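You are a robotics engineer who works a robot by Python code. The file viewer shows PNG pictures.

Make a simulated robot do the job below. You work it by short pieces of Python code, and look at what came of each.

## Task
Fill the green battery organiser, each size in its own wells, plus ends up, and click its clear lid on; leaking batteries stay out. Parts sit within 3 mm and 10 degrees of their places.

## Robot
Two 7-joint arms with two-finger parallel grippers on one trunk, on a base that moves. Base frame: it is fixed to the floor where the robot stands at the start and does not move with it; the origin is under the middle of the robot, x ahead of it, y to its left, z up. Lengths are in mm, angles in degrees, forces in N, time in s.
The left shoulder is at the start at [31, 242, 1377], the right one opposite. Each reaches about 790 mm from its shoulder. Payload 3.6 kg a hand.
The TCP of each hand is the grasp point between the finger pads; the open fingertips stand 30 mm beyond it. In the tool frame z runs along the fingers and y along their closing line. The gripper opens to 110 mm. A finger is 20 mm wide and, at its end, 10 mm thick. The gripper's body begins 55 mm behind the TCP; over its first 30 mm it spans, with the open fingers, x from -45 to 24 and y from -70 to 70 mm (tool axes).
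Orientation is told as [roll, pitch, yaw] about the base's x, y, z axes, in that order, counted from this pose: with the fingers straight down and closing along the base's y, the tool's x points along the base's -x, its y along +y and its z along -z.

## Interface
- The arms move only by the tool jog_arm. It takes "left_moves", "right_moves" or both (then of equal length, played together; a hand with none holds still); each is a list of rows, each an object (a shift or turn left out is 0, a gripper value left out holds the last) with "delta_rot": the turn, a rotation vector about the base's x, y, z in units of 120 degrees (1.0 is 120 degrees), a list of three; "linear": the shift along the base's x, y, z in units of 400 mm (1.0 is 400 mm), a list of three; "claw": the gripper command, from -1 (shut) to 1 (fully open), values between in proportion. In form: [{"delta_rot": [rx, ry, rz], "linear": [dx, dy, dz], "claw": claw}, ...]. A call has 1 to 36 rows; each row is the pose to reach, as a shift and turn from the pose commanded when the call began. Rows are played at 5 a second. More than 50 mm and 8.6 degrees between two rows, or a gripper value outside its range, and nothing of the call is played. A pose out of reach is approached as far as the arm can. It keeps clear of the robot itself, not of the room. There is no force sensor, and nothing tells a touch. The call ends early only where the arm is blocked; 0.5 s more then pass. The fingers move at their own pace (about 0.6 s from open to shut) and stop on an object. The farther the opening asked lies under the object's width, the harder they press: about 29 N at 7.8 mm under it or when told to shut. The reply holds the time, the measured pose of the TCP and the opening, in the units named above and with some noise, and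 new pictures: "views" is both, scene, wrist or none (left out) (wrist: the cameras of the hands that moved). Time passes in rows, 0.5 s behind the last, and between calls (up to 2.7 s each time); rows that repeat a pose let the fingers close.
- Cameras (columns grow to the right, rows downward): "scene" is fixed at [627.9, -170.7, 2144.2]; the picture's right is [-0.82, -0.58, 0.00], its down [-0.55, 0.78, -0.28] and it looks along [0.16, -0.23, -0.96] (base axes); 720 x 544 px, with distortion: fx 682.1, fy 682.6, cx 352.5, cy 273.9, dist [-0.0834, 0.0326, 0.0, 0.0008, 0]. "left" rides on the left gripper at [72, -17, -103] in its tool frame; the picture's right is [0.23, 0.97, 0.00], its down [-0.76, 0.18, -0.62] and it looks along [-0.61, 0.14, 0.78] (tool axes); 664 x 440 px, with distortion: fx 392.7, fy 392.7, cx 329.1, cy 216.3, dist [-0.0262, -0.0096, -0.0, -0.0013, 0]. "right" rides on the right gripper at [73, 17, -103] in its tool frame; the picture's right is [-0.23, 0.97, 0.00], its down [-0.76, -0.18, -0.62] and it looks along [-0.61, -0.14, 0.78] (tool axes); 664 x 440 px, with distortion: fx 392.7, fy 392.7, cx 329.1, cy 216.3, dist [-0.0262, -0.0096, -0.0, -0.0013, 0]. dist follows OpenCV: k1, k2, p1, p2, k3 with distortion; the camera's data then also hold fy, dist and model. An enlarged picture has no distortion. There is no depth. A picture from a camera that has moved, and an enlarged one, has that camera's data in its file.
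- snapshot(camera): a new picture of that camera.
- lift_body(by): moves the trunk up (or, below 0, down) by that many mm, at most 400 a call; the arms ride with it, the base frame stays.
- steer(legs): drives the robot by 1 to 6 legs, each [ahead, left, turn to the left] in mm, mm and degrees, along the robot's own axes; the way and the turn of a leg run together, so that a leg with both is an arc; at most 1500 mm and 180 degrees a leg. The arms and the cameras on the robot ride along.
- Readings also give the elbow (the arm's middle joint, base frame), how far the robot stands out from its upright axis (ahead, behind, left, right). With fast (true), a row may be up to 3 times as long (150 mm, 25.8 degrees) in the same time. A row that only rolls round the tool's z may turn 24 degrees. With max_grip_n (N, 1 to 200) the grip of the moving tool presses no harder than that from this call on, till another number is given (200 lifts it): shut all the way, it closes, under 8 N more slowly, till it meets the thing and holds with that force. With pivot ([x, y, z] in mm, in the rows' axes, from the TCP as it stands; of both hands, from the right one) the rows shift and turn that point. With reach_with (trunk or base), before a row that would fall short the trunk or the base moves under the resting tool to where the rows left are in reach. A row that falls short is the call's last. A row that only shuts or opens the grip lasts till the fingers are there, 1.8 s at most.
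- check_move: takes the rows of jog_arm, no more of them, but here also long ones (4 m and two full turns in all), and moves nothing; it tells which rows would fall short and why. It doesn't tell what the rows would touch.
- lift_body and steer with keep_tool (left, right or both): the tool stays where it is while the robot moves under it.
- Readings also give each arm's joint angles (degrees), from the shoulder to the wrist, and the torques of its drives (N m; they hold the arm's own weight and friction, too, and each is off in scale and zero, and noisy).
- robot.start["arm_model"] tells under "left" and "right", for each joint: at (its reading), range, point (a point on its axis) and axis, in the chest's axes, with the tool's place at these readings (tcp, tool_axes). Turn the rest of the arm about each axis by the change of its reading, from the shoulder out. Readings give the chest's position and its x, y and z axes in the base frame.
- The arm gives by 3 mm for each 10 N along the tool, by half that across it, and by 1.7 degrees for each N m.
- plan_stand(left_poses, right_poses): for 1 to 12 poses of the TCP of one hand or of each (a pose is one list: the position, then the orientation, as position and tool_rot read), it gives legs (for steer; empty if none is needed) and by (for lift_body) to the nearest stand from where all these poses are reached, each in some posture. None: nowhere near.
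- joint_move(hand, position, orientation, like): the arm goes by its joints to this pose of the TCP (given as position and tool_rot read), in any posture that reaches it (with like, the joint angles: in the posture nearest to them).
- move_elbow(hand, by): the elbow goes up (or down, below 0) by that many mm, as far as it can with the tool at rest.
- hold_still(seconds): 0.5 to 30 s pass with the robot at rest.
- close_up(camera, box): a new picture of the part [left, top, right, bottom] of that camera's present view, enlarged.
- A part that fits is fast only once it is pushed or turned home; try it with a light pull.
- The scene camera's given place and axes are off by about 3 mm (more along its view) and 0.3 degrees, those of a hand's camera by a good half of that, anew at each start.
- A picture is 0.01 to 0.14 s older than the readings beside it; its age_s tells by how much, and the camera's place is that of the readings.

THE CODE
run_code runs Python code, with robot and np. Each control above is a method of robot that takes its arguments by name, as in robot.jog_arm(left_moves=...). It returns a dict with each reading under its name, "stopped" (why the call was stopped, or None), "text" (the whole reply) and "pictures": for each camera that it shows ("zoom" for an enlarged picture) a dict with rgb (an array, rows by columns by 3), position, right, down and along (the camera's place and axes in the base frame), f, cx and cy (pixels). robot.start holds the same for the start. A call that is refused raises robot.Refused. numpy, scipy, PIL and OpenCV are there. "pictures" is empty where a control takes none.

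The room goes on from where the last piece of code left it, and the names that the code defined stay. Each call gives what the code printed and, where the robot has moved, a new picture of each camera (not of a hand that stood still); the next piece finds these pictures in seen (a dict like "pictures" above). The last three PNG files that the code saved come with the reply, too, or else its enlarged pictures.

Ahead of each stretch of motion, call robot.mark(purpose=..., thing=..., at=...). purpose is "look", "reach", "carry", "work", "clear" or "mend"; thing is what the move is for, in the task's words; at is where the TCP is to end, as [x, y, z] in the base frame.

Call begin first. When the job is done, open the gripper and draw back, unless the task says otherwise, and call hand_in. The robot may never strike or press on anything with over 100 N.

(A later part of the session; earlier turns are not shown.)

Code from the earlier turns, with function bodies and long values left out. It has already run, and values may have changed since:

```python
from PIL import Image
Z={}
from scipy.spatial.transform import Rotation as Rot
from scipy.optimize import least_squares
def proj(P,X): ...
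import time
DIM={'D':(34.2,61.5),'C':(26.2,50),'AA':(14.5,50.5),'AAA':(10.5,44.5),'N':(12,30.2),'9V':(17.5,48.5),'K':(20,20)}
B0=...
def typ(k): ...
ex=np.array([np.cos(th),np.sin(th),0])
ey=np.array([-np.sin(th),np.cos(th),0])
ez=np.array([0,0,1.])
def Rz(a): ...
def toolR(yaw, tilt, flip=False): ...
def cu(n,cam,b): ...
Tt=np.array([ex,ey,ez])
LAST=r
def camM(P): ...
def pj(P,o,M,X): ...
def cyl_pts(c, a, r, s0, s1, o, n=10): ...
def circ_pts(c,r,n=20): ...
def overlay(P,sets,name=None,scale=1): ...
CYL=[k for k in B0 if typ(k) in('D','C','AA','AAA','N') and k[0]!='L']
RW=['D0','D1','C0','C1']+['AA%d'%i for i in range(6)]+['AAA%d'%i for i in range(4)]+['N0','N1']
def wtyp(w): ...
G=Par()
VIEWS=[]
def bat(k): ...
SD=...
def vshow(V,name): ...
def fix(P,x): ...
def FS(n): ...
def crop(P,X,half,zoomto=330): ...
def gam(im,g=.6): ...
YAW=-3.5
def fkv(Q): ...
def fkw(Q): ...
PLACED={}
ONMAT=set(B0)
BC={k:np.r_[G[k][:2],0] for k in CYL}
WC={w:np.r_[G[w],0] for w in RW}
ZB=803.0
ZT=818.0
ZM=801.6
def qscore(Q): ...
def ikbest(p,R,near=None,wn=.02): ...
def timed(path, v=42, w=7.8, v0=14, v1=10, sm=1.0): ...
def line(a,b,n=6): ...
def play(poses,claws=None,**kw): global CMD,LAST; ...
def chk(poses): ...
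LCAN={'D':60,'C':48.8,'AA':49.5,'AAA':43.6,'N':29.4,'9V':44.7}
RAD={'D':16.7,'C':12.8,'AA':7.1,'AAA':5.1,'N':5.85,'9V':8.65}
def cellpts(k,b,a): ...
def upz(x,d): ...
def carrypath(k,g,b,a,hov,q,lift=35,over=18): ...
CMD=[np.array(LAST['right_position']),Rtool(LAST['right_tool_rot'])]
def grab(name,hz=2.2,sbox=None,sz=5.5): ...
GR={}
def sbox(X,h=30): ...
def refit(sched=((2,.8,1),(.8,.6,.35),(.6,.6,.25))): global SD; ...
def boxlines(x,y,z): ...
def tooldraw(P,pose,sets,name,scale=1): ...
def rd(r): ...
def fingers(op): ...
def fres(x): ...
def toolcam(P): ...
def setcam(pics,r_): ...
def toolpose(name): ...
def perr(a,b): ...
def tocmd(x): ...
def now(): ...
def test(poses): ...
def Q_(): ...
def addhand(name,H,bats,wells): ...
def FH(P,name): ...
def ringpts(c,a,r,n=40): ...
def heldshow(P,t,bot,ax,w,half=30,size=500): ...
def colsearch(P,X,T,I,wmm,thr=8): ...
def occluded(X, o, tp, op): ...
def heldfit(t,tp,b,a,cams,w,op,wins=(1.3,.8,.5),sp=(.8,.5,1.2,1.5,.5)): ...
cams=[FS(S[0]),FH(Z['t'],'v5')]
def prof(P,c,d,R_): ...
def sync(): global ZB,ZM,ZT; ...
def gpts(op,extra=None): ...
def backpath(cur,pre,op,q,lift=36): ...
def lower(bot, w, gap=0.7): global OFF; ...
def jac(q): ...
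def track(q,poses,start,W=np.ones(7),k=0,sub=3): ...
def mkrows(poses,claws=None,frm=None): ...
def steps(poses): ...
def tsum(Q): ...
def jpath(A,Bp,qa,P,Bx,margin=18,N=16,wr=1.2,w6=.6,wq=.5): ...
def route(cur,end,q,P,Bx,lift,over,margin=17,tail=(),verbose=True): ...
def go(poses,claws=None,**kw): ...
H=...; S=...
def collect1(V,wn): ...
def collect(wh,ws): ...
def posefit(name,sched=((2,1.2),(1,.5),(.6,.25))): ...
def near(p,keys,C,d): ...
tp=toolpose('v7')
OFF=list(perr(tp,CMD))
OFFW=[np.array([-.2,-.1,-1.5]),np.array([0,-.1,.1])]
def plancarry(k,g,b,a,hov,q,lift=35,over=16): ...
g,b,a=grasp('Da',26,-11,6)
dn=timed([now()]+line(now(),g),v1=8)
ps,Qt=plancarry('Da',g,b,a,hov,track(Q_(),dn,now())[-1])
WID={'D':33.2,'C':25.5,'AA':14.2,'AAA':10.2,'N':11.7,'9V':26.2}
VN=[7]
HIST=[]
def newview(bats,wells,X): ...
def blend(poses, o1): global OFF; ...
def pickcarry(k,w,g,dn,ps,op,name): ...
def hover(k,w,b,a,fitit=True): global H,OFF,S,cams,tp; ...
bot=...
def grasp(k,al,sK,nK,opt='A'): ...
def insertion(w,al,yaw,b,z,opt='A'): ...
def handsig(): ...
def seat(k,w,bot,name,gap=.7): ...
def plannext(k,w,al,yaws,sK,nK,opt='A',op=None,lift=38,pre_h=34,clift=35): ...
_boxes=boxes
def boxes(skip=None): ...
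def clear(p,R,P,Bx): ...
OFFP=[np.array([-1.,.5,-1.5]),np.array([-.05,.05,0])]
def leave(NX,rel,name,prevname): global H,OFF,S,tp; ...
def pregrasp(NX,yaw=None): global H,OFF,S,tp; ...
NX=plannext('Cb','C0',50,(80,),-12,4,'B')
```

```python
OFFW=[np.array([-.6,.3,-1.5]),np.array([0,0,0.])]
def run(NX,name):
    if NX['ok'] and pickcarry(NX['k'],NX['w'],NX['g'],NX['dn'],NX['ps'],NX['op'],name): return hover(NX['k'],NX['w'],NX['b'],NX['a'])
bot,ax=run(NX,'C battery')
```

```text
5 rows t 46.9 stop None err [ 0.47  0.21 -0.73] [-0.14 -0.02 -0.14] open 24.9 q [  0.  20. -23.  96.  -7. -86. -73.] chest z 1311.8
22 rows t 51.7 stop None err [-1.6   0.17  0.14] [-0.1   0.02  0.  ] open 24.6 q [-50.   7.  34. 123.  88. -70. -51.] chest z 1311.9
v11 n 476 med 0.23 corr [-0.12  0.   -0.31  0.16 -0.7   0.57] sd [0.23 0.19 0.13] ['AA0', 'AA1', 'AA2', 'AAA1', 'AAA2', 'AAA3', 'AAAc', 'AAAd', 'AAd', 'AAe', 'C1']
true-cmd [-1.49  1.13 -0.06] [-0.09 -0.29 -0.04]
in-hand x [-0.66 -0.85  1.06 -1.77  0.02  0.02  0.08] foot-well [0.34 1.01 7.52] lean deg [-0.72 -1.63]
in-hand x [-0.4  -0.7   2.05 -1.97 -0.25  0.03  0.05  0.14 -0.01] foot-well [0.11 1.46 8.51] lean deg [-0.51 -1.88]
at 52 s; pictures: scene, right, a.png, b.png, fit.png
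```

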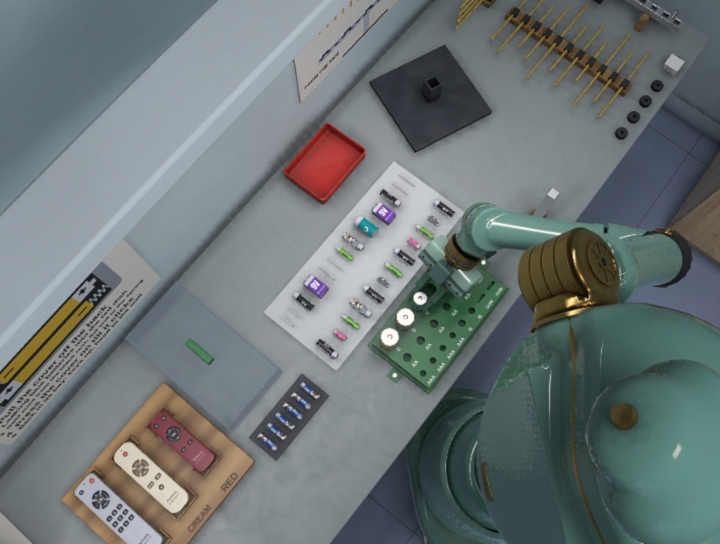

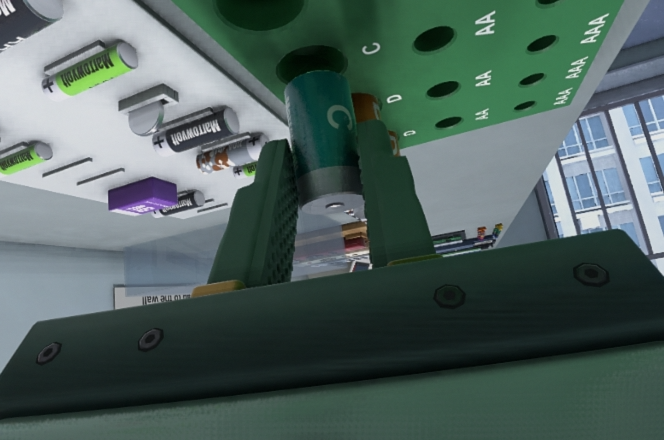

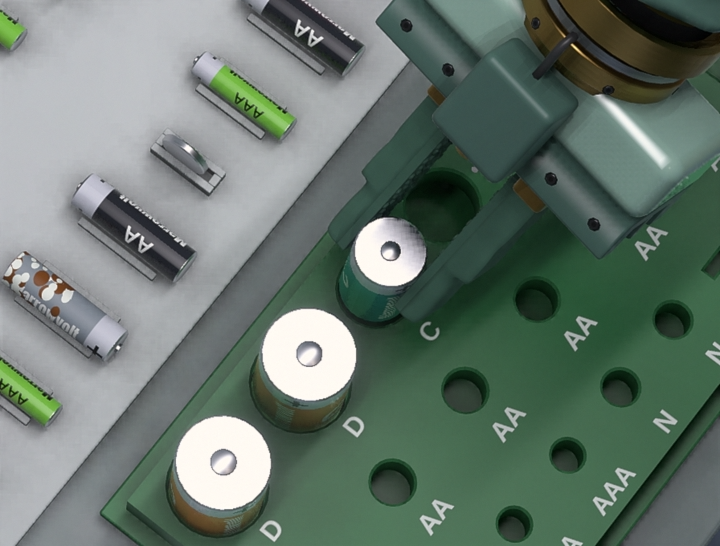

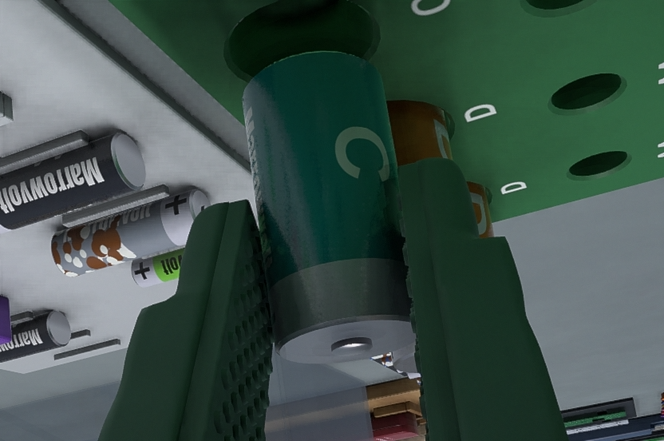

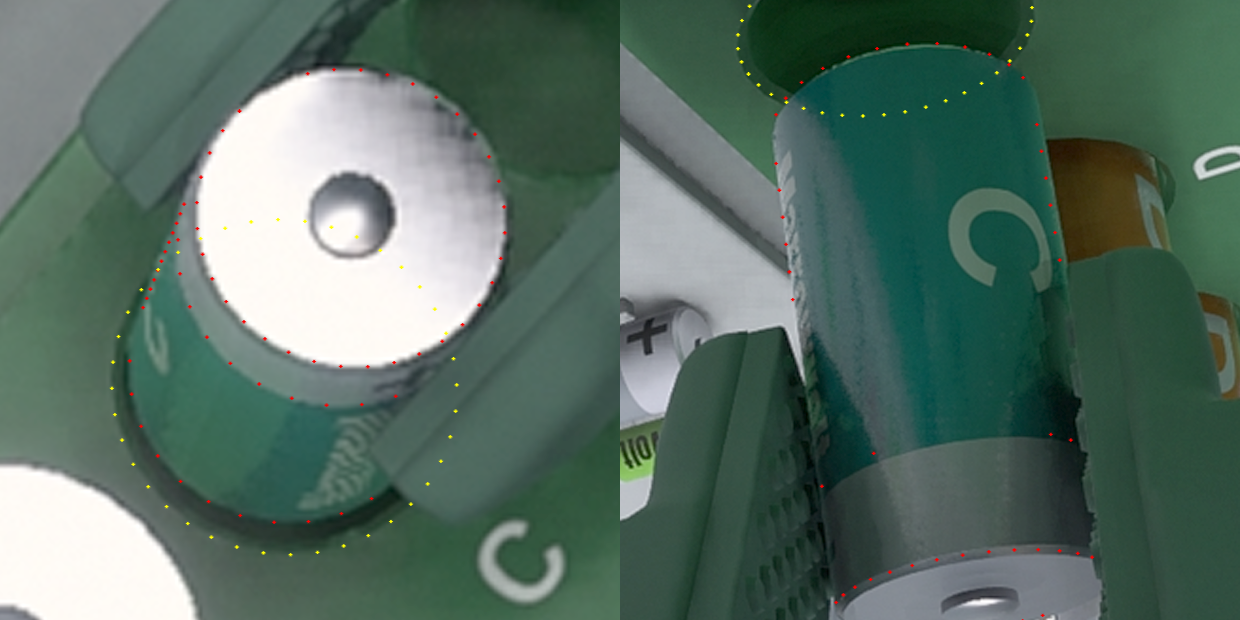

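```python
def objpts(k,o):
    if k in CYL: return cyl_pts(*bat(k),o)
    c=np.r_[G[k],G['ztop']];X,T,I=circ_pts(c,G['w'+wtyp(k)][0]);e=(X-c)/G['w'+wtyp(k)][0]
    v=o-X;v/=np.linalg.norm(v,axis=1)[:,None];f=np.clip(.5-((v*(ez-e)).sum(1))*4,0,1)[:,None]
    return X+f*(e*1.03+ez*1.0),T,I
tp=posefit('v11');OFF=list(perr(tp,CMD))
cams=[cams[0],FH(Z['t'],'v11')]
bot,ax=heldfit('C',tp,NX['b'],NX['a'],cams,'C0',24.6,wins=(2,1.3,.8,.5),sp=(1,.5,2,2.5,.5))
def lower(bot,w,gap=.7,ax=None):
    c=now();h=bot[2]-ZT;rel=c[0]-bot;R=c[1]
    if ax is not None and np.degrees(np.hypot(*ax[:2]))>.4:
        Rc=Rot.from_rotvec(np.cross(ax,ez)).as_matrix();rel=Rc@rel;R=Rc@R
    zs=[max(ZT+2.5,bot[2]-2),ZT+.5,ZT-3.5,ZT-9.5,ZB+gap+1.5,ZB+gap]
    if w[0]=='K': zs=[max(ZT+2.5,bot[2]-2),ZT+.5,ZT-3,ZT-7,gap+1,gap]
    return [(WC[w]+[0,0,z]+rel,R) for z in zs]
def seat(k,w,bot,ax,name,gap=.7):
    low=lower(bot,w,gap,ax);robot.mark(purpose='carry',thing=name+' into its well',at=low[-1][0].tolist())
    r=go(low);PLACED[w]=k;free=[x for x in RW if x not in PLACED]
    nm,H,S=newview([x for x in CYL if x in ONMAT and Tt[0]@BC[x]<880],near(WC[w],free,WC,130),WC[w]+[0,0,840])
    tp=posefit(nm);d=perr(tp,now())[0];print('seat error',d);HIST.append((nm,'seat'+w,list(perr(tp,CMD))))
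    Image.fromarray(S[0]['rgb']).save('a.png');return d
```

```text
v11 n 476 med 0.21 corr [-0.12 -0.   -0.3   0.16 -0.7   0.58] sd [0.23 0.19 0.13] ['AA0', 'AA1', 'AA2', 'AAA1', 'AAA2', 'AAA3', 'AAAc', 'AAAd', 'AAd', 'AAe', 'C1']
true-cmd [-1.48  1.14 -0.07] [-0.09 -0.29 -0.04]
in-hand x [-0.34 -0.58  2.51 -1.7  -0.14  0.01  0.1  -0.11  0.05] foot-well [0.05 1.36 8.96] lean deg [-0.55 -1.59]
at 52 s; pictures: fit.png
```

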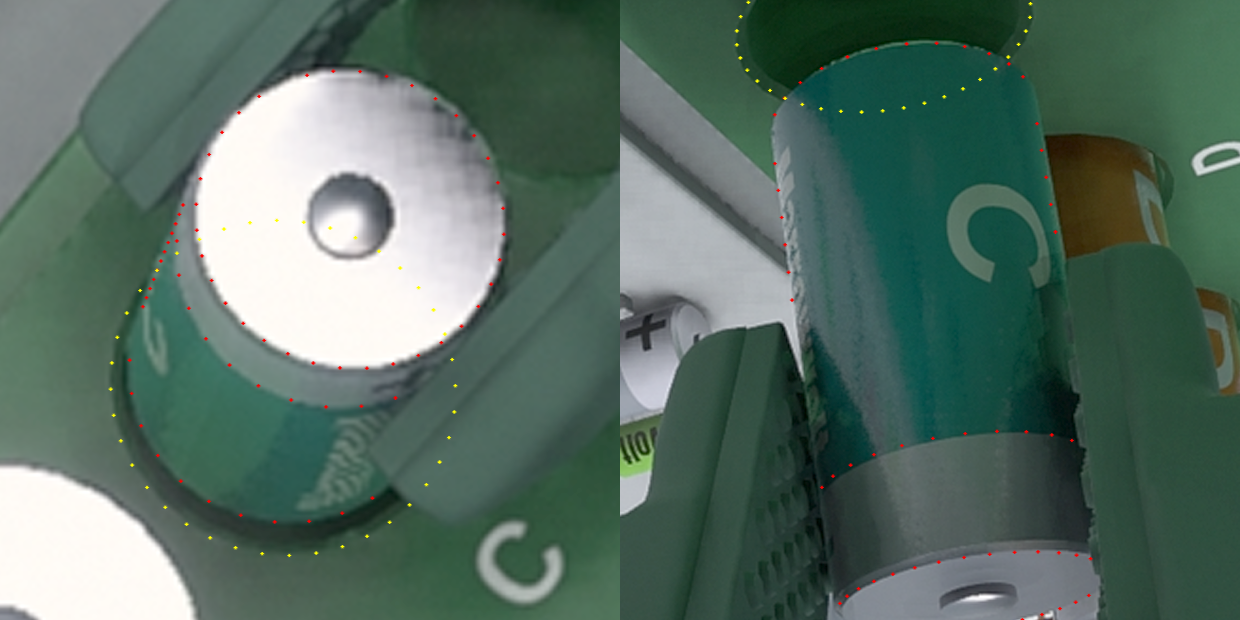

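```python
t0=time.time();refit(((.8,.6,.35),(.6,.6,.25)));sync();print(time.time()-t0)
for k in('scene','mount','zmat','ztop','C0','wC','wAA','wAAA'): print(k,G[k],SD[G.ix[k]])
tp=posefit('v11',((.6,.25),));OFF=list(perr(tp,CMD))
cams=[FS(S[0]),FH(Z['t'],'v11')]
bot,ax=heldfit('C',tp,NX['b'],NX['a'],cams,'C0',24.6,wins=(2,1.3,.8,.5),sp=(1,.5,2,2.5,.5))
d=seat('Cb','C0',bot,ax,'C battery')
NX=plannext('Ca','C1',26,(15,30,45),-9,4,'A')
```

```text
6690 0.09391637543773529
10.931946277618408
scene [ 0.01 -0.25 -0.1   0.31 -0.1   1.31] [0.09 0.09 0.05 2.07 2.05 1.44]
mount [-0.07 -0.02  0.   -0.06 -0.39 -0.29] [0.04 0.05 0.05 0.21 0.22 0.28]
zmat [804.03] [0.33]
ztop [819.5] [0.33]
C0 [ 715.62 -508.93] [0.28 0.27]
wC [13.84] [0.07]
wAA [7.78] [0.03]
wAAA [5.75] [0.03]
v11 n 480 med 0.11 corr [-0.04 -0.01 -0.12  0.1  -0.17  0.45] sd [0.21 0.18 0.12] ['AA0', 'AA1', 'AA2', 'AAA1', 'AAA2', 'AAA3', 'AAAc', 'AAAd', 'AAd', 'AAe', 'C1']
true-cmd [-1.39  1.04  0.29] [-0.1  -0.09 -0.08]
in-hand x [-0.22 -0.4   2.43 -1.72  0.06  0.01  0.11 -0.12  0.08] foot-well [0.17 1.29 8.73] lean deg [-0.55 -1.56]
6 rows t 53.4 stop None err [-1.12 -1.22 -0.26] [ 0.45 -0.04 -0.11] open 24.6 q [-48.   6.  32. 119.  86. -69. -53.] chest z 1312.6
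v12 n 660 med 0.1 corr [-0.05  0.   -0.03  0.5  -0.22  0.83] sd [0.16 0.12 0.09] ['AA0', 'AA1', 'AA2', 'AA3', 'AAA1', 'AAA2', 'AAA3', 'AAAc', 'AAd', 'AAe', 'AAf', 'C1', 'N0', 'Nb']
true-cmd [-1.55  0.19 -0.51] [ 0.5  -0.08 -0.15]
seat error [-0.16 -0.85 -0.81]
rows 17 clear [5, 10, 16, 20, 22, 31, 37, 36, 33, 30, 29, 17, 17, 18, 19, 19, 12] tracked end [   6.   52.   -4.   60.  106. -116. -116.] min margin [ 15.  30. 112.  18.  50.  45.  56.] q6max -70
grasp clearance [6.31]
rows 20 clear [11, 23, 23, 20, 21, 17, 15, 16, 18, 18, 19, 24, 28, 20, 20, 17, 18, 15, 8, 5] tracked end [-39.  49. -46. 112. -41. -98. -21.] min margin [ 21.  72. 101.  18.  52.  45.  59.] q6max -98
 yaw 15 every row is in reach
rows 23 clear [11, 22, 21, 21, 18, 17, 17, 18, 18, 17, 17, 18, 16, 23, 25, 21, 18, 20, 17, 17, 16, 11, 5] tracked end [-44.  55. -44. 109. -56. -85. -22.] min margin [ 16.  77. 103.  21.  52.  45.  59.] q6max -85
 yaw 30 every row is in reach
rows 21 clear [11, 23, 24, 21, 19, 19, 19, 22, 23, 21, 18, 16, 18, 19, 19, 21, 19, 17, 16, 13, 5] tracked end [-45.  61. -45. 106. -70. -76. -18.] min margin [ 15.  77. 102.  16.  52.  45.  59.] q6max -76
 yaw 45 every row is in reach
at 53 s; pictures: scene, right, fit.png, a.png
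```

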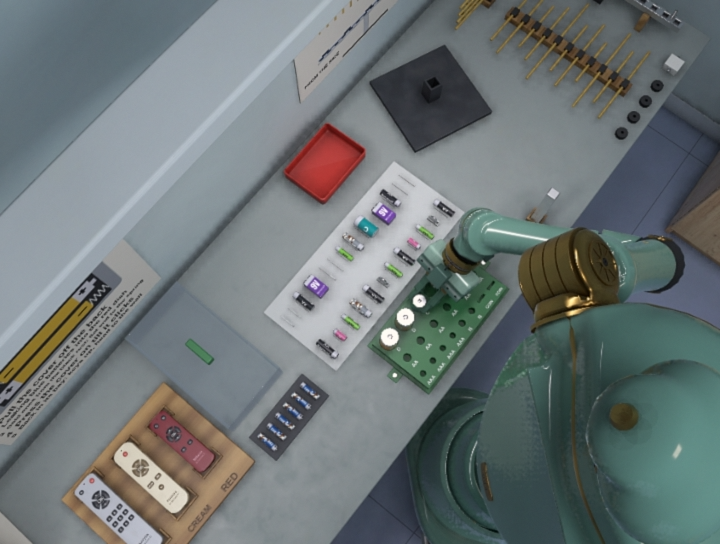

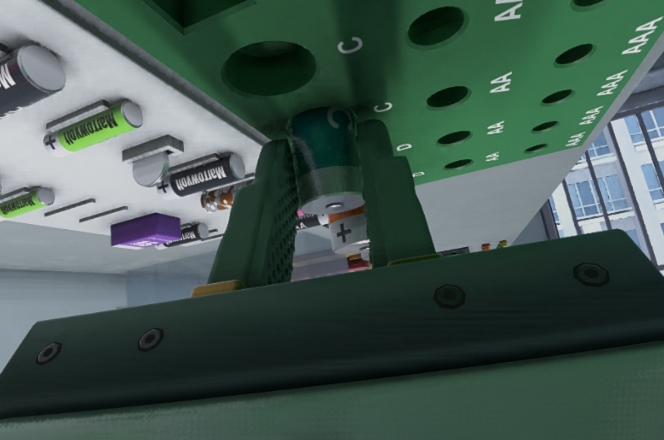

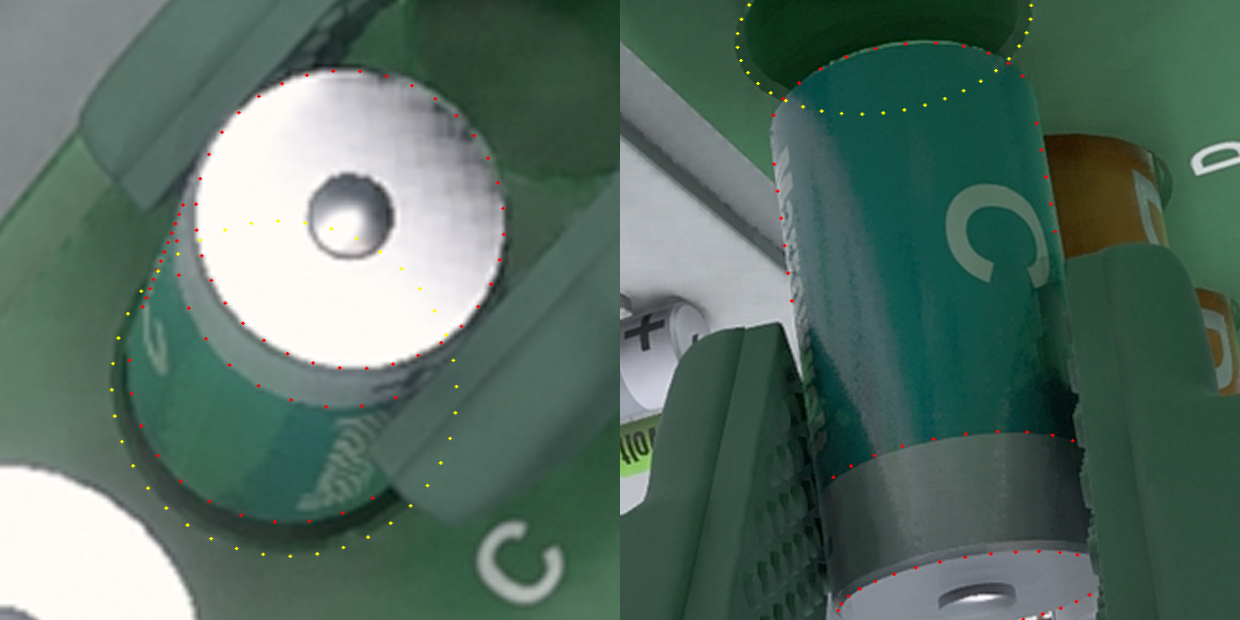

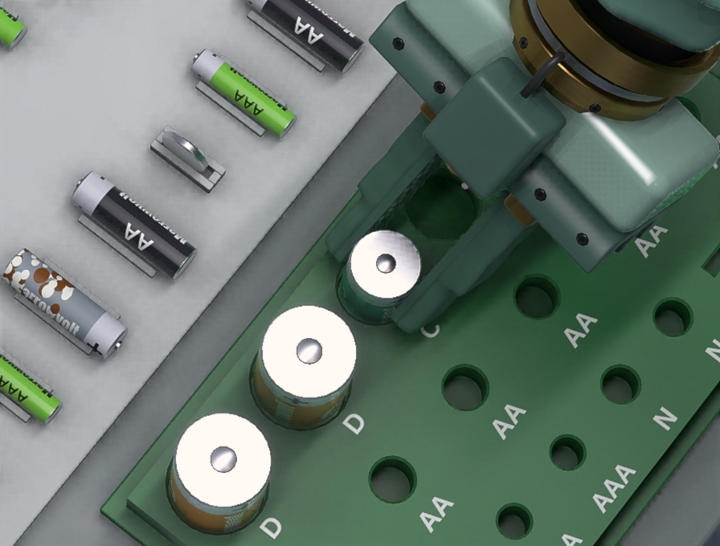

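```python
NX['yaw']=25
leave(NX,33,'second C battery','C battery');pregrasp(NX)
```

```text
19 rows t 57.7 stop None err [-0.93 -0.04  0.03] [0.24 0.33 0.07] open 32.8 q [   1.   57.   -3.   68.  114. -119. -110.] chest z 1312.8
v13 n 456 med 0.09 corr [ 0.1  -0.03 -0.03 -0.27 -0.78 -0.72] sd [0.21 0.19 0.13] ['AAAa', 'AAAb', 'AAAc', 'AAa', 'AAd', 'AAe', 'Ca']
true-cmd [-0.14  0.01 -0.48] [0.25 0.25 0.04]
rows 20 clear [11, 23, 24, 22, 20, 20, 21, 24, 22, 19, 17, 17, 18, 18, 19, 17, 17, 11, 10, 5] tracked end [-38.  55. -51. 110. -47. -94. -19.] min margin [24. 77. 96. 16. 52. 45. 59.] q6max -94
every row is in reach
at 58 s; pictures: scene, right, a.png, b.png
```

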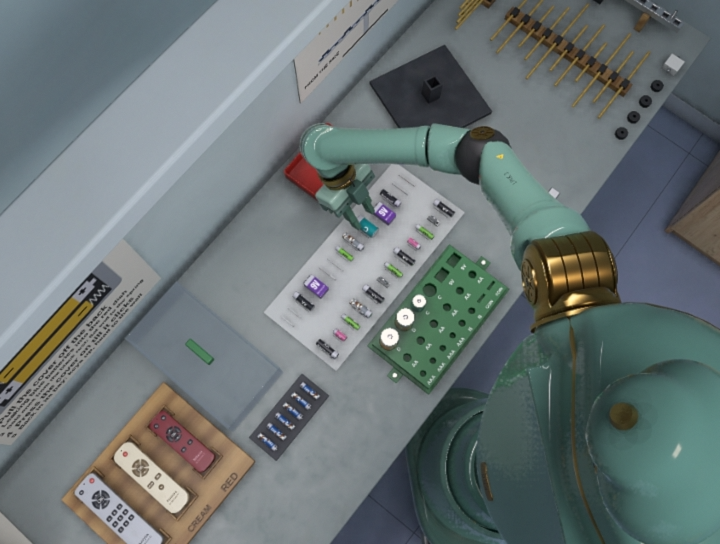

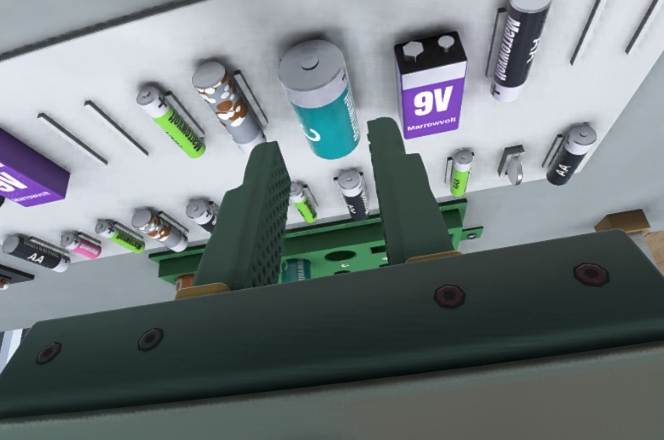

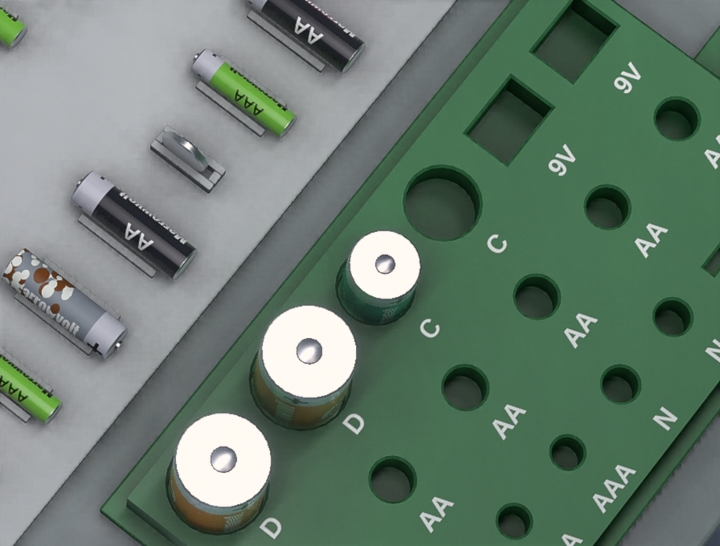

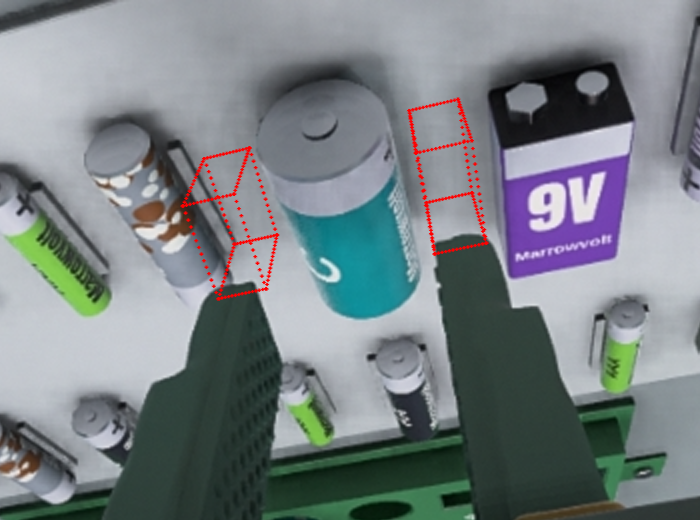

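```python
def hover(k,w,b,a,fitit=True):
    global OFF,S,H,tp,cams
    t=typ(k);free=[x for x in RW if x not in PLACED and x!=w]
    nm,H,S=newview([x for x in CYL if x in ONMAT and Tt[0]@BC[x]<880],near(WC[w],free,WC,130),WC[w]+[0,0,840])
    tp=posefit(nm);OFF=list(perr(tp,CMD));HIST.append((nm,w,OFF))
    u,v=proj(toolcam(GR[nm]['full']),b+a*LCAN[t]*.55)[0];hh=62+RAD[t]*3.2
    P=cu('t','right',[max(0,u-hh*1.5),max(0,v-hh),u+hh*1.5,v+hh]);setcam([P],LAST)
    cams=[FS(S[0]),FH(P,nm)];Image.fromarray(S[0]['rgb']).save('a.png')
    if fitit:
        for c in([cams[0]],cams): bot,ax=heldfit(t,tp,b,a,c,w,LAST['right_opening'],wins=(1.8,1.2,.8,.5),sp=(1,.5,1.6,2.5,.5))
        return bot,ax
    Image.fromarray(P['rgb']).save('b.png')
bot,ax=run(NX,'second C battery')
```

```text
5 rows t 59.2 stop None err [-1.28 -0.34 -1.66] [0.08 0.36 0.13] open 25.0 q [   5.   52.   -4.   61.  106. -116. -116.] chest z 1312.8
21 rows t 63.6 stop None err [-1.59 -1.61 -1.96] [ 0.05  0.23 -0.03] open 24.9 q [-42.  57. -48. 116. -47. -94. -21.] chest z 1312.4
v14 n 527 med 0.09 corr [-0.01  0.02  0.03 -0.21 -0.02 -0.26] sd [0.2  0.22 0.11] ['AA1', 'AA2', 'AAAb', 'AAAc', 'AAAd', 'AAd', 'AAe', 'AAf', 'Na', 'Nb']
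true-cmd [-1.78 -1.35 -1.73] [ 0.03  0.26 -0.06]
in-hand x [ 0.24  0.18  0.69  0.33  0.01 -0.    0.05] foot-well [-1.33 -1.82  5.37] lean deg [-0.05 -0.16]
in-hand x [ 0.34 -0.    0.61  0.01  0.47  0.    0.05  0.06  0.15] foot-well [-1.8  -1.49  5.29] lean deg [ 0.43 -0.47]
at 64 s; pictures: scene, right, a.png, fit.png
```

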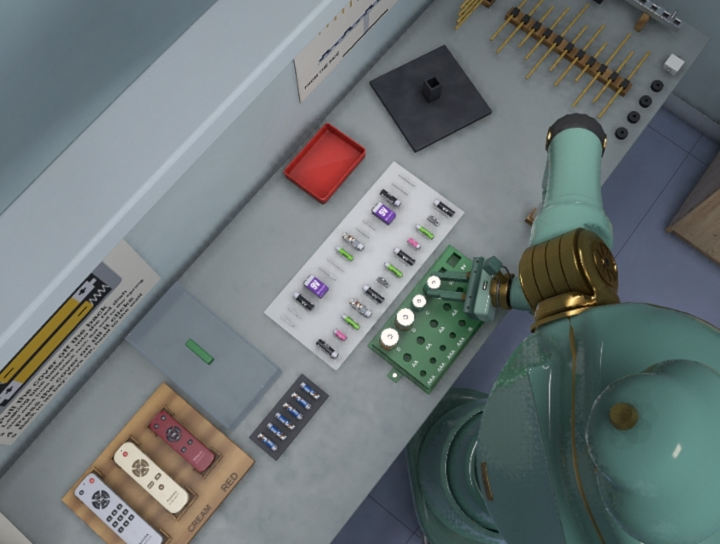

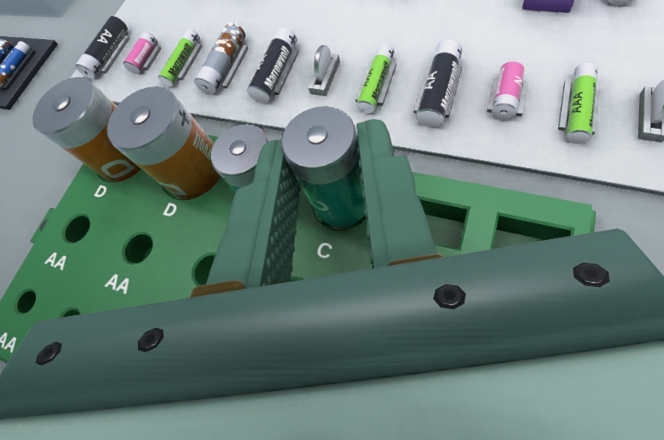

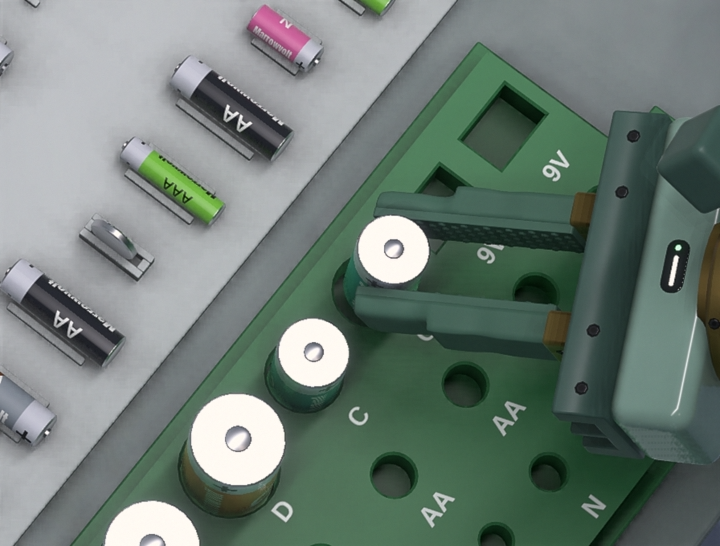

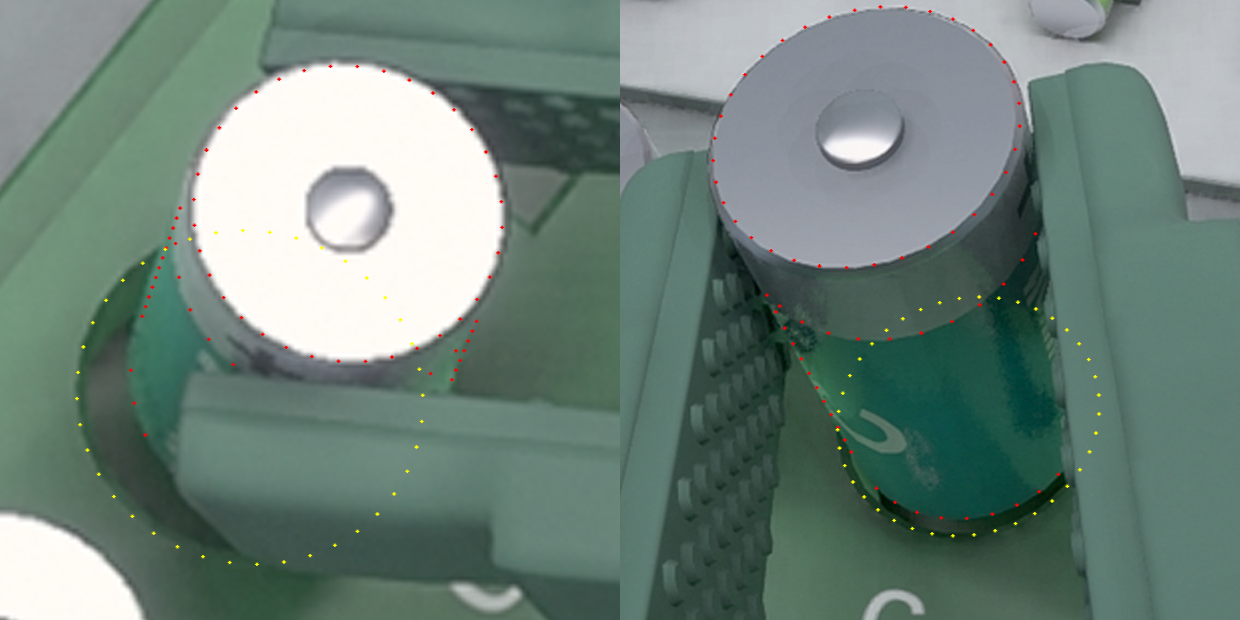

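```python
def damp(bot,rho=.75):
    dev=OFF[0]-OFFW[0];return bot-(1-rho)*dev*[1,1,0]
OFFW=[np.array([-1.,0,-1.4]),np.array([0,.1,0.])]
bot=bot+[.2,-.15,0]
d=seat('Ca','C1',damp(bot),None,'second C battery')
def rectpts(c,yaw,hx,hy,n=8,sides=(0,1,2,3)):
    u=Rz(yaw)@[1,0,0];v=Rz(yaw)@[0,1,0];X=[];T=[];s=np.linspace(-.75,.75,n)[:,None]
    for i,(d,h,e,l) in enumerate(((u,hx,v,hy),(-u,hx,v,hy),(v,hy,u,hx),(-v,hy,u,hx))):
        if i in sides: X.append(c+d*h+e*l*s);T.append(np.tile(e,(n,1)))
    X=np.vstack(X);return X,np.vstack(T),np.tile(c,(len(X),1))
P=FS('o1')
for w in('9V0','9V1','K0','K1'):
    c=WC[w]+[0,0,ZT];print(w,Tt@WC[w])
    for o_ in(-5,5): print('  x',prof(P,c+ey*o_,ex,13 if w[0]=='9' else 6))
    print('  y',prof(P,c,ey,17))
```

```text
6 rows t 65.0 stop None err [-0.19 -0.82 -0.07] [-0.03  0.2  -0.21] open 24.9 q [-40.  54. -49. 111. -48. -92. -20.] chest z 1312.4
v15 n 441 med 0.09 corr [-0.05 -0.05 -0.03 -0.13  0.39  0.14] sd [0.19 0.2  0.11] ['AA1', 'AA2', 'AAAb', 'AAAc', 'AAAd', 'AAd', 'AAe', 'AAf', 'Na', 'Nb']
true-cmd [-1.41 -0.51 -1.05] [-0.01  0.26 -0.09]
seat error [0.38 0.84 0.68]
9V0 [ 746.14 -545.01    0.  ]
  x [(-9.9, -77), (-9.0, -55), (7.4, -9), (8.45, -29), (9.7, 80), (10.85, 65)]
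  x [(-9.95, -78), (-8.95, -7), (7.1, -7), (8.5, -69), (9.7, 80), (10.8, 67)]
  y [(-14.45, -78), (-13.1, -84), (-9.2, -8), (-8.35, 62), (-4.2, 7), (15.3, 68)]
9V1 [ 746.25 -585.66    0.  ]
  x [(-9.85, -77), (-8.95, -56), (7.45, -11), (8.5, -26), (9.8, 89), (10.9, 66)]
  x [(-9.9, -82), (-8.85, -10), (8.5, -61), (9.75, 75), (10.85, 57)]
  y [(-14.45, -62), (-13.0, -92), (-7.85, 67), (14.45, 10), (15.3, 68)]
K0 [ 655.46 -555.74    0.  ]
  x [(-3.05, -74), (-2.1, -45), (1.05, -16), (2.3, 83), (3.35, 79)]
  x [(-3.1, -76), (-2.0, -8), (1.0, -21), (2.35, 62), (3.3, 75)]
  y [(-11.15, -71), (-9.8, -99), (-7.3, 52), (-5.75, 7), (-4.6, 7), (11.95, 70)]
K1 [ 655.28 -589.42    0.  ]
  x [(-2.7, -68), (-1.75, -55), (1.5, -13), (2.6, 77), (3.65, 77)]
  x [(-2.75, -75), (-1.75, -11), (1.45, -23), (2.6, 63), (3.6, 72)]
  y [(-16.6, 81), (-11.2, -61), (-9.8, -105), (-7.05, 51), (-5.15, 8), (-3.05, 7), (12.0, 72)]
at 65 s; pictures: scene, right, a.png
```

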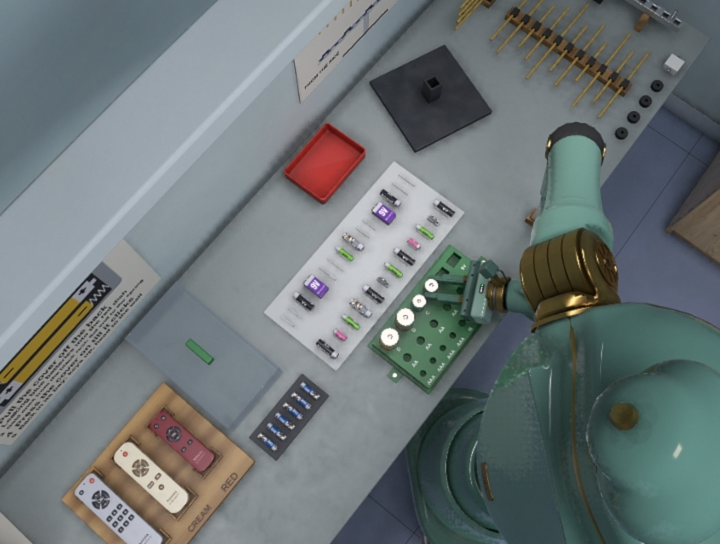

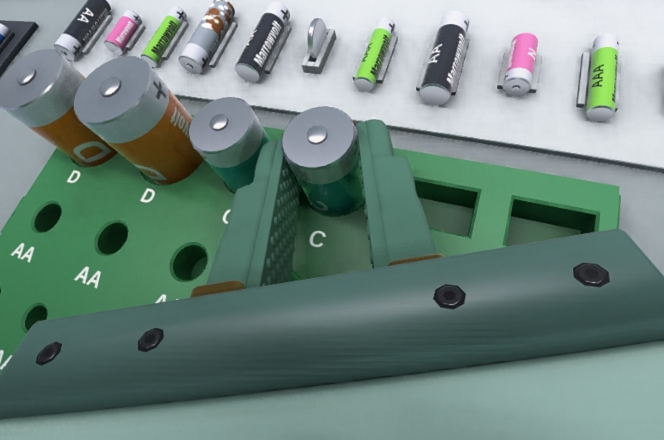

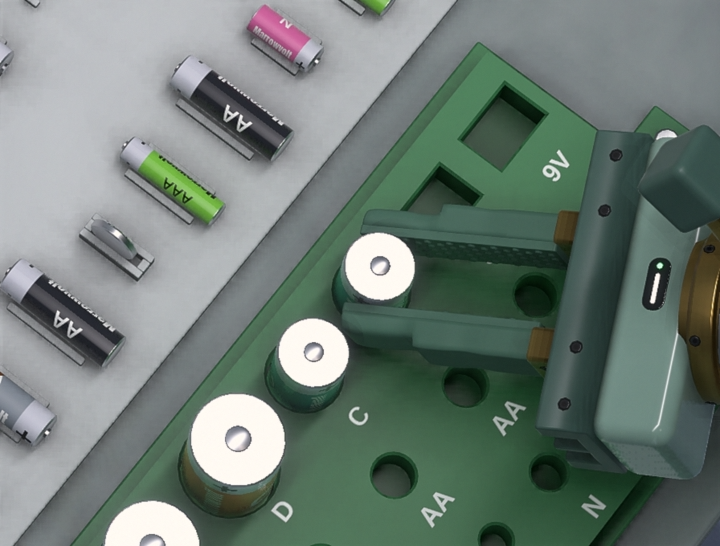

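```python
for w,d in(('9V0',(.47,.43)),('9V1',(.49,.43)),('K0',(.13,.4)),('K1',(.45,.4))): WC[w]=WC[w]+ex*d[0]+ey*d[1]
v=WC['AA0']-WC['AA5'];print('org yaw',np.degrees(np.arctan2(-v[0],v[1])));print({w:(Tt@WC[w])[:2].round(2).tolist() for w in WC})
def boxedges(c,R,h,o,n=8):
    # edges of a box that a camera at o sees
    X=[];T=[];I=[];s=np.linspace(-.75,.75,n)[:,None];ol=R.T@(o-c)
    for k in range(3):
        i,j=[a for a in range(3) if a!=k]
        for si in(1,-1):
            for sj in(1,-1):
                vi=si*ol[i]>h[i];vj=sj*ol[j]>h[j]
                if vi!=vj:
                    p=np.zeros(3);p[i]=si*(h[i]-.25);p[j]=sj*(h[j]-.25);X.append(c+R@p+s*h[k]*R[:,k]);T.append(np.tile(R[:,k],(n,1)))
    X=np.vstack(X);return X,np.vstack(T),np.tile(c,(len(X),1))
def bestview(name,X):
    c=[FH(V['P'],name) for V in VIEWS if V['name']==name];return min(c,key=lambda P:np.abs((proj(P,X)[0]-[332,220])/[332,220]).max())
def rfit(pts,cams,sg,wins=(2,1.2,.7,.5),occ=None,thr=8):
    x=np.zeros(len(sg));sg=np.array(sg,float)
    for win in wins:
        ms=[];ref=x.copy()
        for P in cams:
            X,T,I=pts(x,P,ref);m,n,ok=colsearch(P,X,T,I,win,thr);ms.append((m,n,ok&~occ(X,P) if occ else ok))
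        def res(x):
            out=[]
            for P,(m,n,ok) in zip(cams,ms):
                uv,z=pj(P,np.array(P['position']),camM(P),pts(x,P,ref)[0]);r=(((uv-m)*n).sum(1)*z/P['f'])[ok];c=win*.4;out.append(np.sign(r)*c*np.sqrt(np.log1p((r/c)**2))/.35)
            return np.r_[np.concatenate(out),x/sg]
        x=least_squares(res,x).x
    return x,ms
ims=[];Y9={}
for k,sv,hv in(('9Va','m1',['v13','v7']),('9Vb','m3',['v10','v4'])):
    c0=BC[k]+[0,0,ZM+8.75];cs=[FS(sv)]+[bestview(v,c0) for v in hv]
    def pts(x,P,ref): return boxedges(c0+ex*x[0]+ey*x[1]+ez*x[5]/2,Rz(YAW+x[2]),np.array([22.5+x[3],13.25+x[4],8.75+x[5]/2]),P['position'])
    x,ms=rfit(pts,cs,[2,2,2,1,.2,.3]);print(k,x)
    r_=[]
    for P in cs:
        Q=crop(P,c0,34,400);r_.append(overlay(Q,[(proj(Q,pts(x,P,x)[0]),(255,0,0))]))
    ims.append(np.hstack(r_));Y9[k]=x
Image.fromarray(np.vstack(ims)).save('a.png')
```

```text
org yaw -3.350537080361555
{'D0': [745.65, -369.58], 'D1': [746.06, -418.21], 'C0': [746.16, -462.99], 'C1': [746.36, -503.65], 'AA0': [697.82, -366.96], 'AA1': [697.94, -410.43], 'AA2': [698.23, -453.75], 'AA3': [698.33, -497.1], 'AA4': [698.59, -540.44], 'AA5': [698.76, -583.8], 'AAA0': [654.88, -361.74], 'AAA1': [654.93, -393.74], 'AAA2': [655.07, -425.92], 'AAA3': [655.23, -458.01], 'N0': [655.39, -490.07], 'N1': [655.5, -522.17], '9V0': [746.61, -544.58], '9V1': [746.74, -585.23], 'K0': [655.59, -555.34], 'K1': [655.73, -589.02]}
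9Va [ 0.79  0.05 -0.02 -0.09 -0.1  -0.77]
9Vb [ 0.63 -0.27  0.67 -0.13 -0.25  0.05]
at 65 s; pictures: a.png
```

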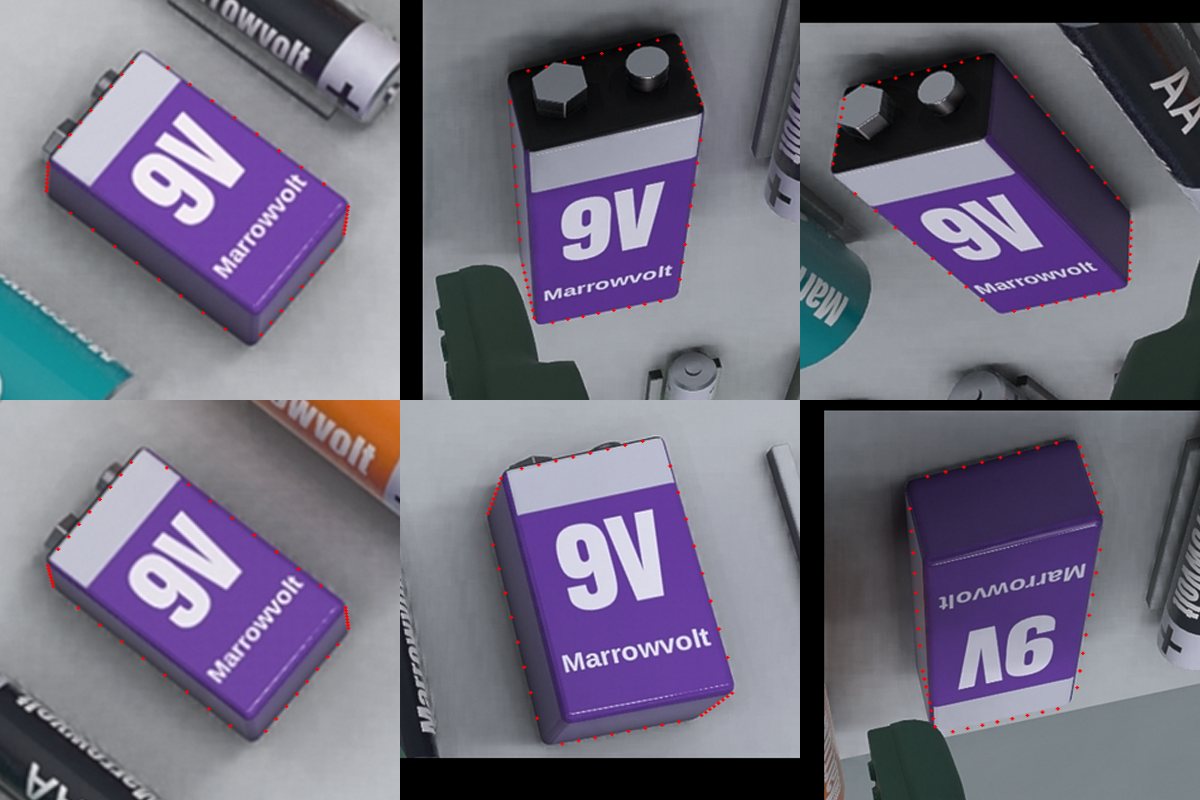

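```python
for k,x in Y9.items(): BC[k]=BC[k]+ex*x[0]+ey*x[1]
YAW=-3.35;LCAN['9V']=45;RAD['9V']=8.7
def leave(NX,rel,name):
    global OFF
    cur=now();bk=NX['bk']
    if abs(NX['op']-rel)<3.3: NX['op']=rel if rel>NX['op'] else rel+3.4
    n=next(i for i,x in enumerate(bk) if x[0][2]>cur[0][2]+33)+2
    ps=[cur]+blend(bk,OFFP);ps[0]=now()
    cl=[rel]*(n+1)+[NX['op']]*50
    robot.mark(purpose='reach',thing=name,at=NX['g'][0].tolist())
    go(ps,cl[:len(ps)])
OFFP=[np.array([-1.,0,-1.1]),np.array([0,.1,0])]
NX=plannext('9Vb','9V0',28,(0,),-6,3,'A',op=34.5)
leave(NX,29.5,'9V battery');pregrasp(NX)
```

```text
rows 20 clear [4, 8, 18, 23, 16, 24, 28, 26, 20, 18, 16, 17, 17, 17, 18, 21, 22, 24, 26, 20] tracked end [  29.   29.    1.   50.   88. -133. -102.] min margin [23. 52. 99. 22. 61. 19. 70.] q6max -93
grasp clearance [3.94]
rows 21 clear [9, 24, 25, 26, 25, 21, 19, 17, 17, 19, 19, 16, 18, 24, 29, 22, 17, 18, 11, 6, 5] tracked end [ -42.   46.  -43.  114.  -28. -108.  -14.] min margin [ 20.  53. 104.  22.  65.  20.  76.] q6max -108
 yaw 0 every row is in reach
21 rows t 70.1 stop None err [-3.01  0.01 -1.51] [-0.27  0.02 -0.01] open 35.0 q [  26.   33.   -1.   60.  102. -143.  -88.] chest z 1311.7
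v16 n 305 med 0.14 corr [-0.02 -0.    0.03 -0.08 -0.45 -1.41] sd [0.26 0.21 0.19] ['AAAa', 'AAAd', 'AAb', 'AAe', 'Nb']
true-cmd [-2.05 -0.29 -1.03] [-0.32  0.09 -0.09]
rows 18 clear [9, 24, 27, 30, 26, 22, 19, 17, 18, 22, 28, 28, 26, 24, 21, 10, 6, 5] tracked end [ -46.   42.  -36.  114.  -35. -101.  -19.] min margin [ 16.  54. 111.  17.  64.  22.  76.] q6max -101
every row is in reach
at 70 s; pictures: scene, right, a.png, b.png
```

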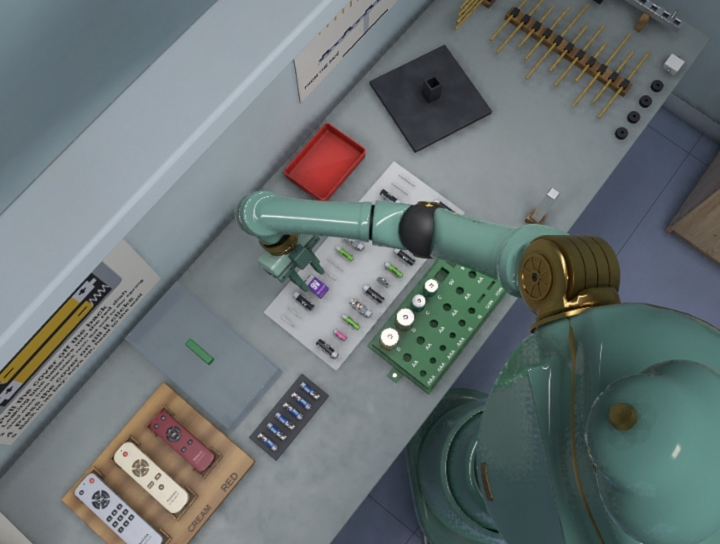

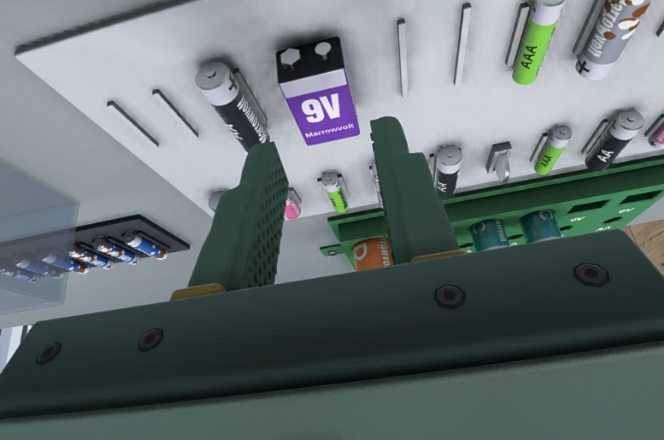

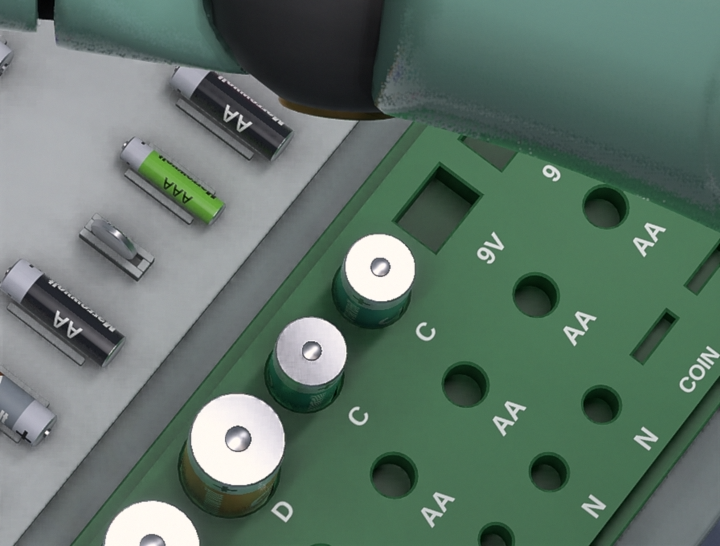

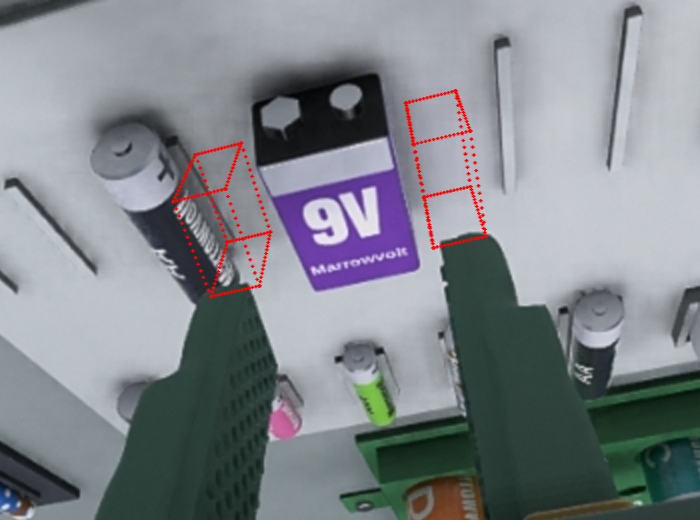

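```python
def held9(tp,b,a,cams,w,op):
    A=tp[1]@a;Yv=tp[1][:,1];Nv=np.cross(Yv,A);R_=np.c_[Nv,Yv,A];piv=tp[0]+tp[1]@(b+a*33)
    def pose(x):
        R=R_@Rot.from_rotvec(np.radians([x[4],x[3],x[5]])).as_matrix();return piv+R_@x[:3]-R[:,2]*33,R
    def pts(x,P,ref):
        bot,R=pose(x);X,T,I=boxedges(bot+R[:,2]*22.5,R,np.array([8.7,13.15,22.45]),P['position'],10)
        ol=R.T@(P['position']-bot);ex_=[(X,T,I)];s=np.linspace(-.75,.75,10)[:,None]
        for i,j,h,l in((0,1,8.7,13.15),(1,0,13.15,8.7)):
            sg=np.sign(ol[i]);ex_.append((bot+R[:,2]*44.7+R[:,i]*sg*(h-.25)+R[:,j]*l*s,np.tile(R[:,j],(10,1)),np.tile(bot,(10,1))))
        return [np.vstack(z) for z in zip(*ex_)]
    x,ms=rfit(pts,cams,[1,.5,1.6,1.5,.4,.4],occ=lambda X,P:occluded(X,P['position'],tp,op),thr=6,wins=(1.6,1.1,.7,.5))
    bot,R=pose(x);ims=[]
    for P,m in zip(cams,ms):
        Q=crop(P,bot+R[:,2]*20,27,620);Q['rgb']=gam(Q['rgb'],.7)
        ims.append(overlay(Q,[(proj(Q,pts(x,P,x)[0][m[2]]),(255,0,0)),(proj(Q,rectpts(WC[w]+[0,0,ZT],YAW,10.4,14.9,12)[0]),(255,255,0))]))
    Image.fromarray(np.hstack(ims)).save('fit.png')
    print('in-hand',x,'foot-well',bot-WC[w]-[0,0,ZT],'lean',np.degrees(R[:2,2]),'yaw',(np.degrees(np.arctan2(R[1,1],R[0,1]))-YAW)%180-90)
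    return bot,R[:,2]
if NX['ok'] and pickcarry(NX['k'],NX['w'],NX['g'],NX['dn'],NX['ps'],NX['op'],'9V battery'):
    hover(NX['k'],NX['w'],NX['b'],NX['a'],False);bot,ax=held9(tp,NX['b'],NX['a'],cams,NX['w'],LAST['right_opening'])
```

```text
5 rows t 71.9 stop None err [ 0.04 -0.67 -1.64] [ 0.12  0.07 -0.17] open 25.7 q [  28.   30.   -0.   51.   90. -132. -102.] chest z 1311.7
19 rows t 75.9 stop None err [-0.8  -0.11 -2.35] [0.19 0.09 0.  ] open 25.5 q [ -50.   42.  -33.  118.  -36. -101.  -22.] chest z 1312.1
v17 n 528 med 0.1 corr [-0.03  0.01  0.05  0.49  0.08 -0.27] sd [0.19 0.29 0.16] ['AAAb', 'AAAc', 'AAAd', 'AAc', 'AAd', 'AAe', 'Na', 'Nb']
true-cmd [-1.63 -0.67 -2.33] [ 0.16  0.17 -0.08]
in-hand [-0.33  0.02 -1.3  -0.04 -0.07 -0.01] foot-well [-0.38 -0.57  2.74] lean [ 0.11 -0.24] yaw -0.08412500360883257
at 76 s; pictures: scene, right, a.png, b.png, fit.png
```

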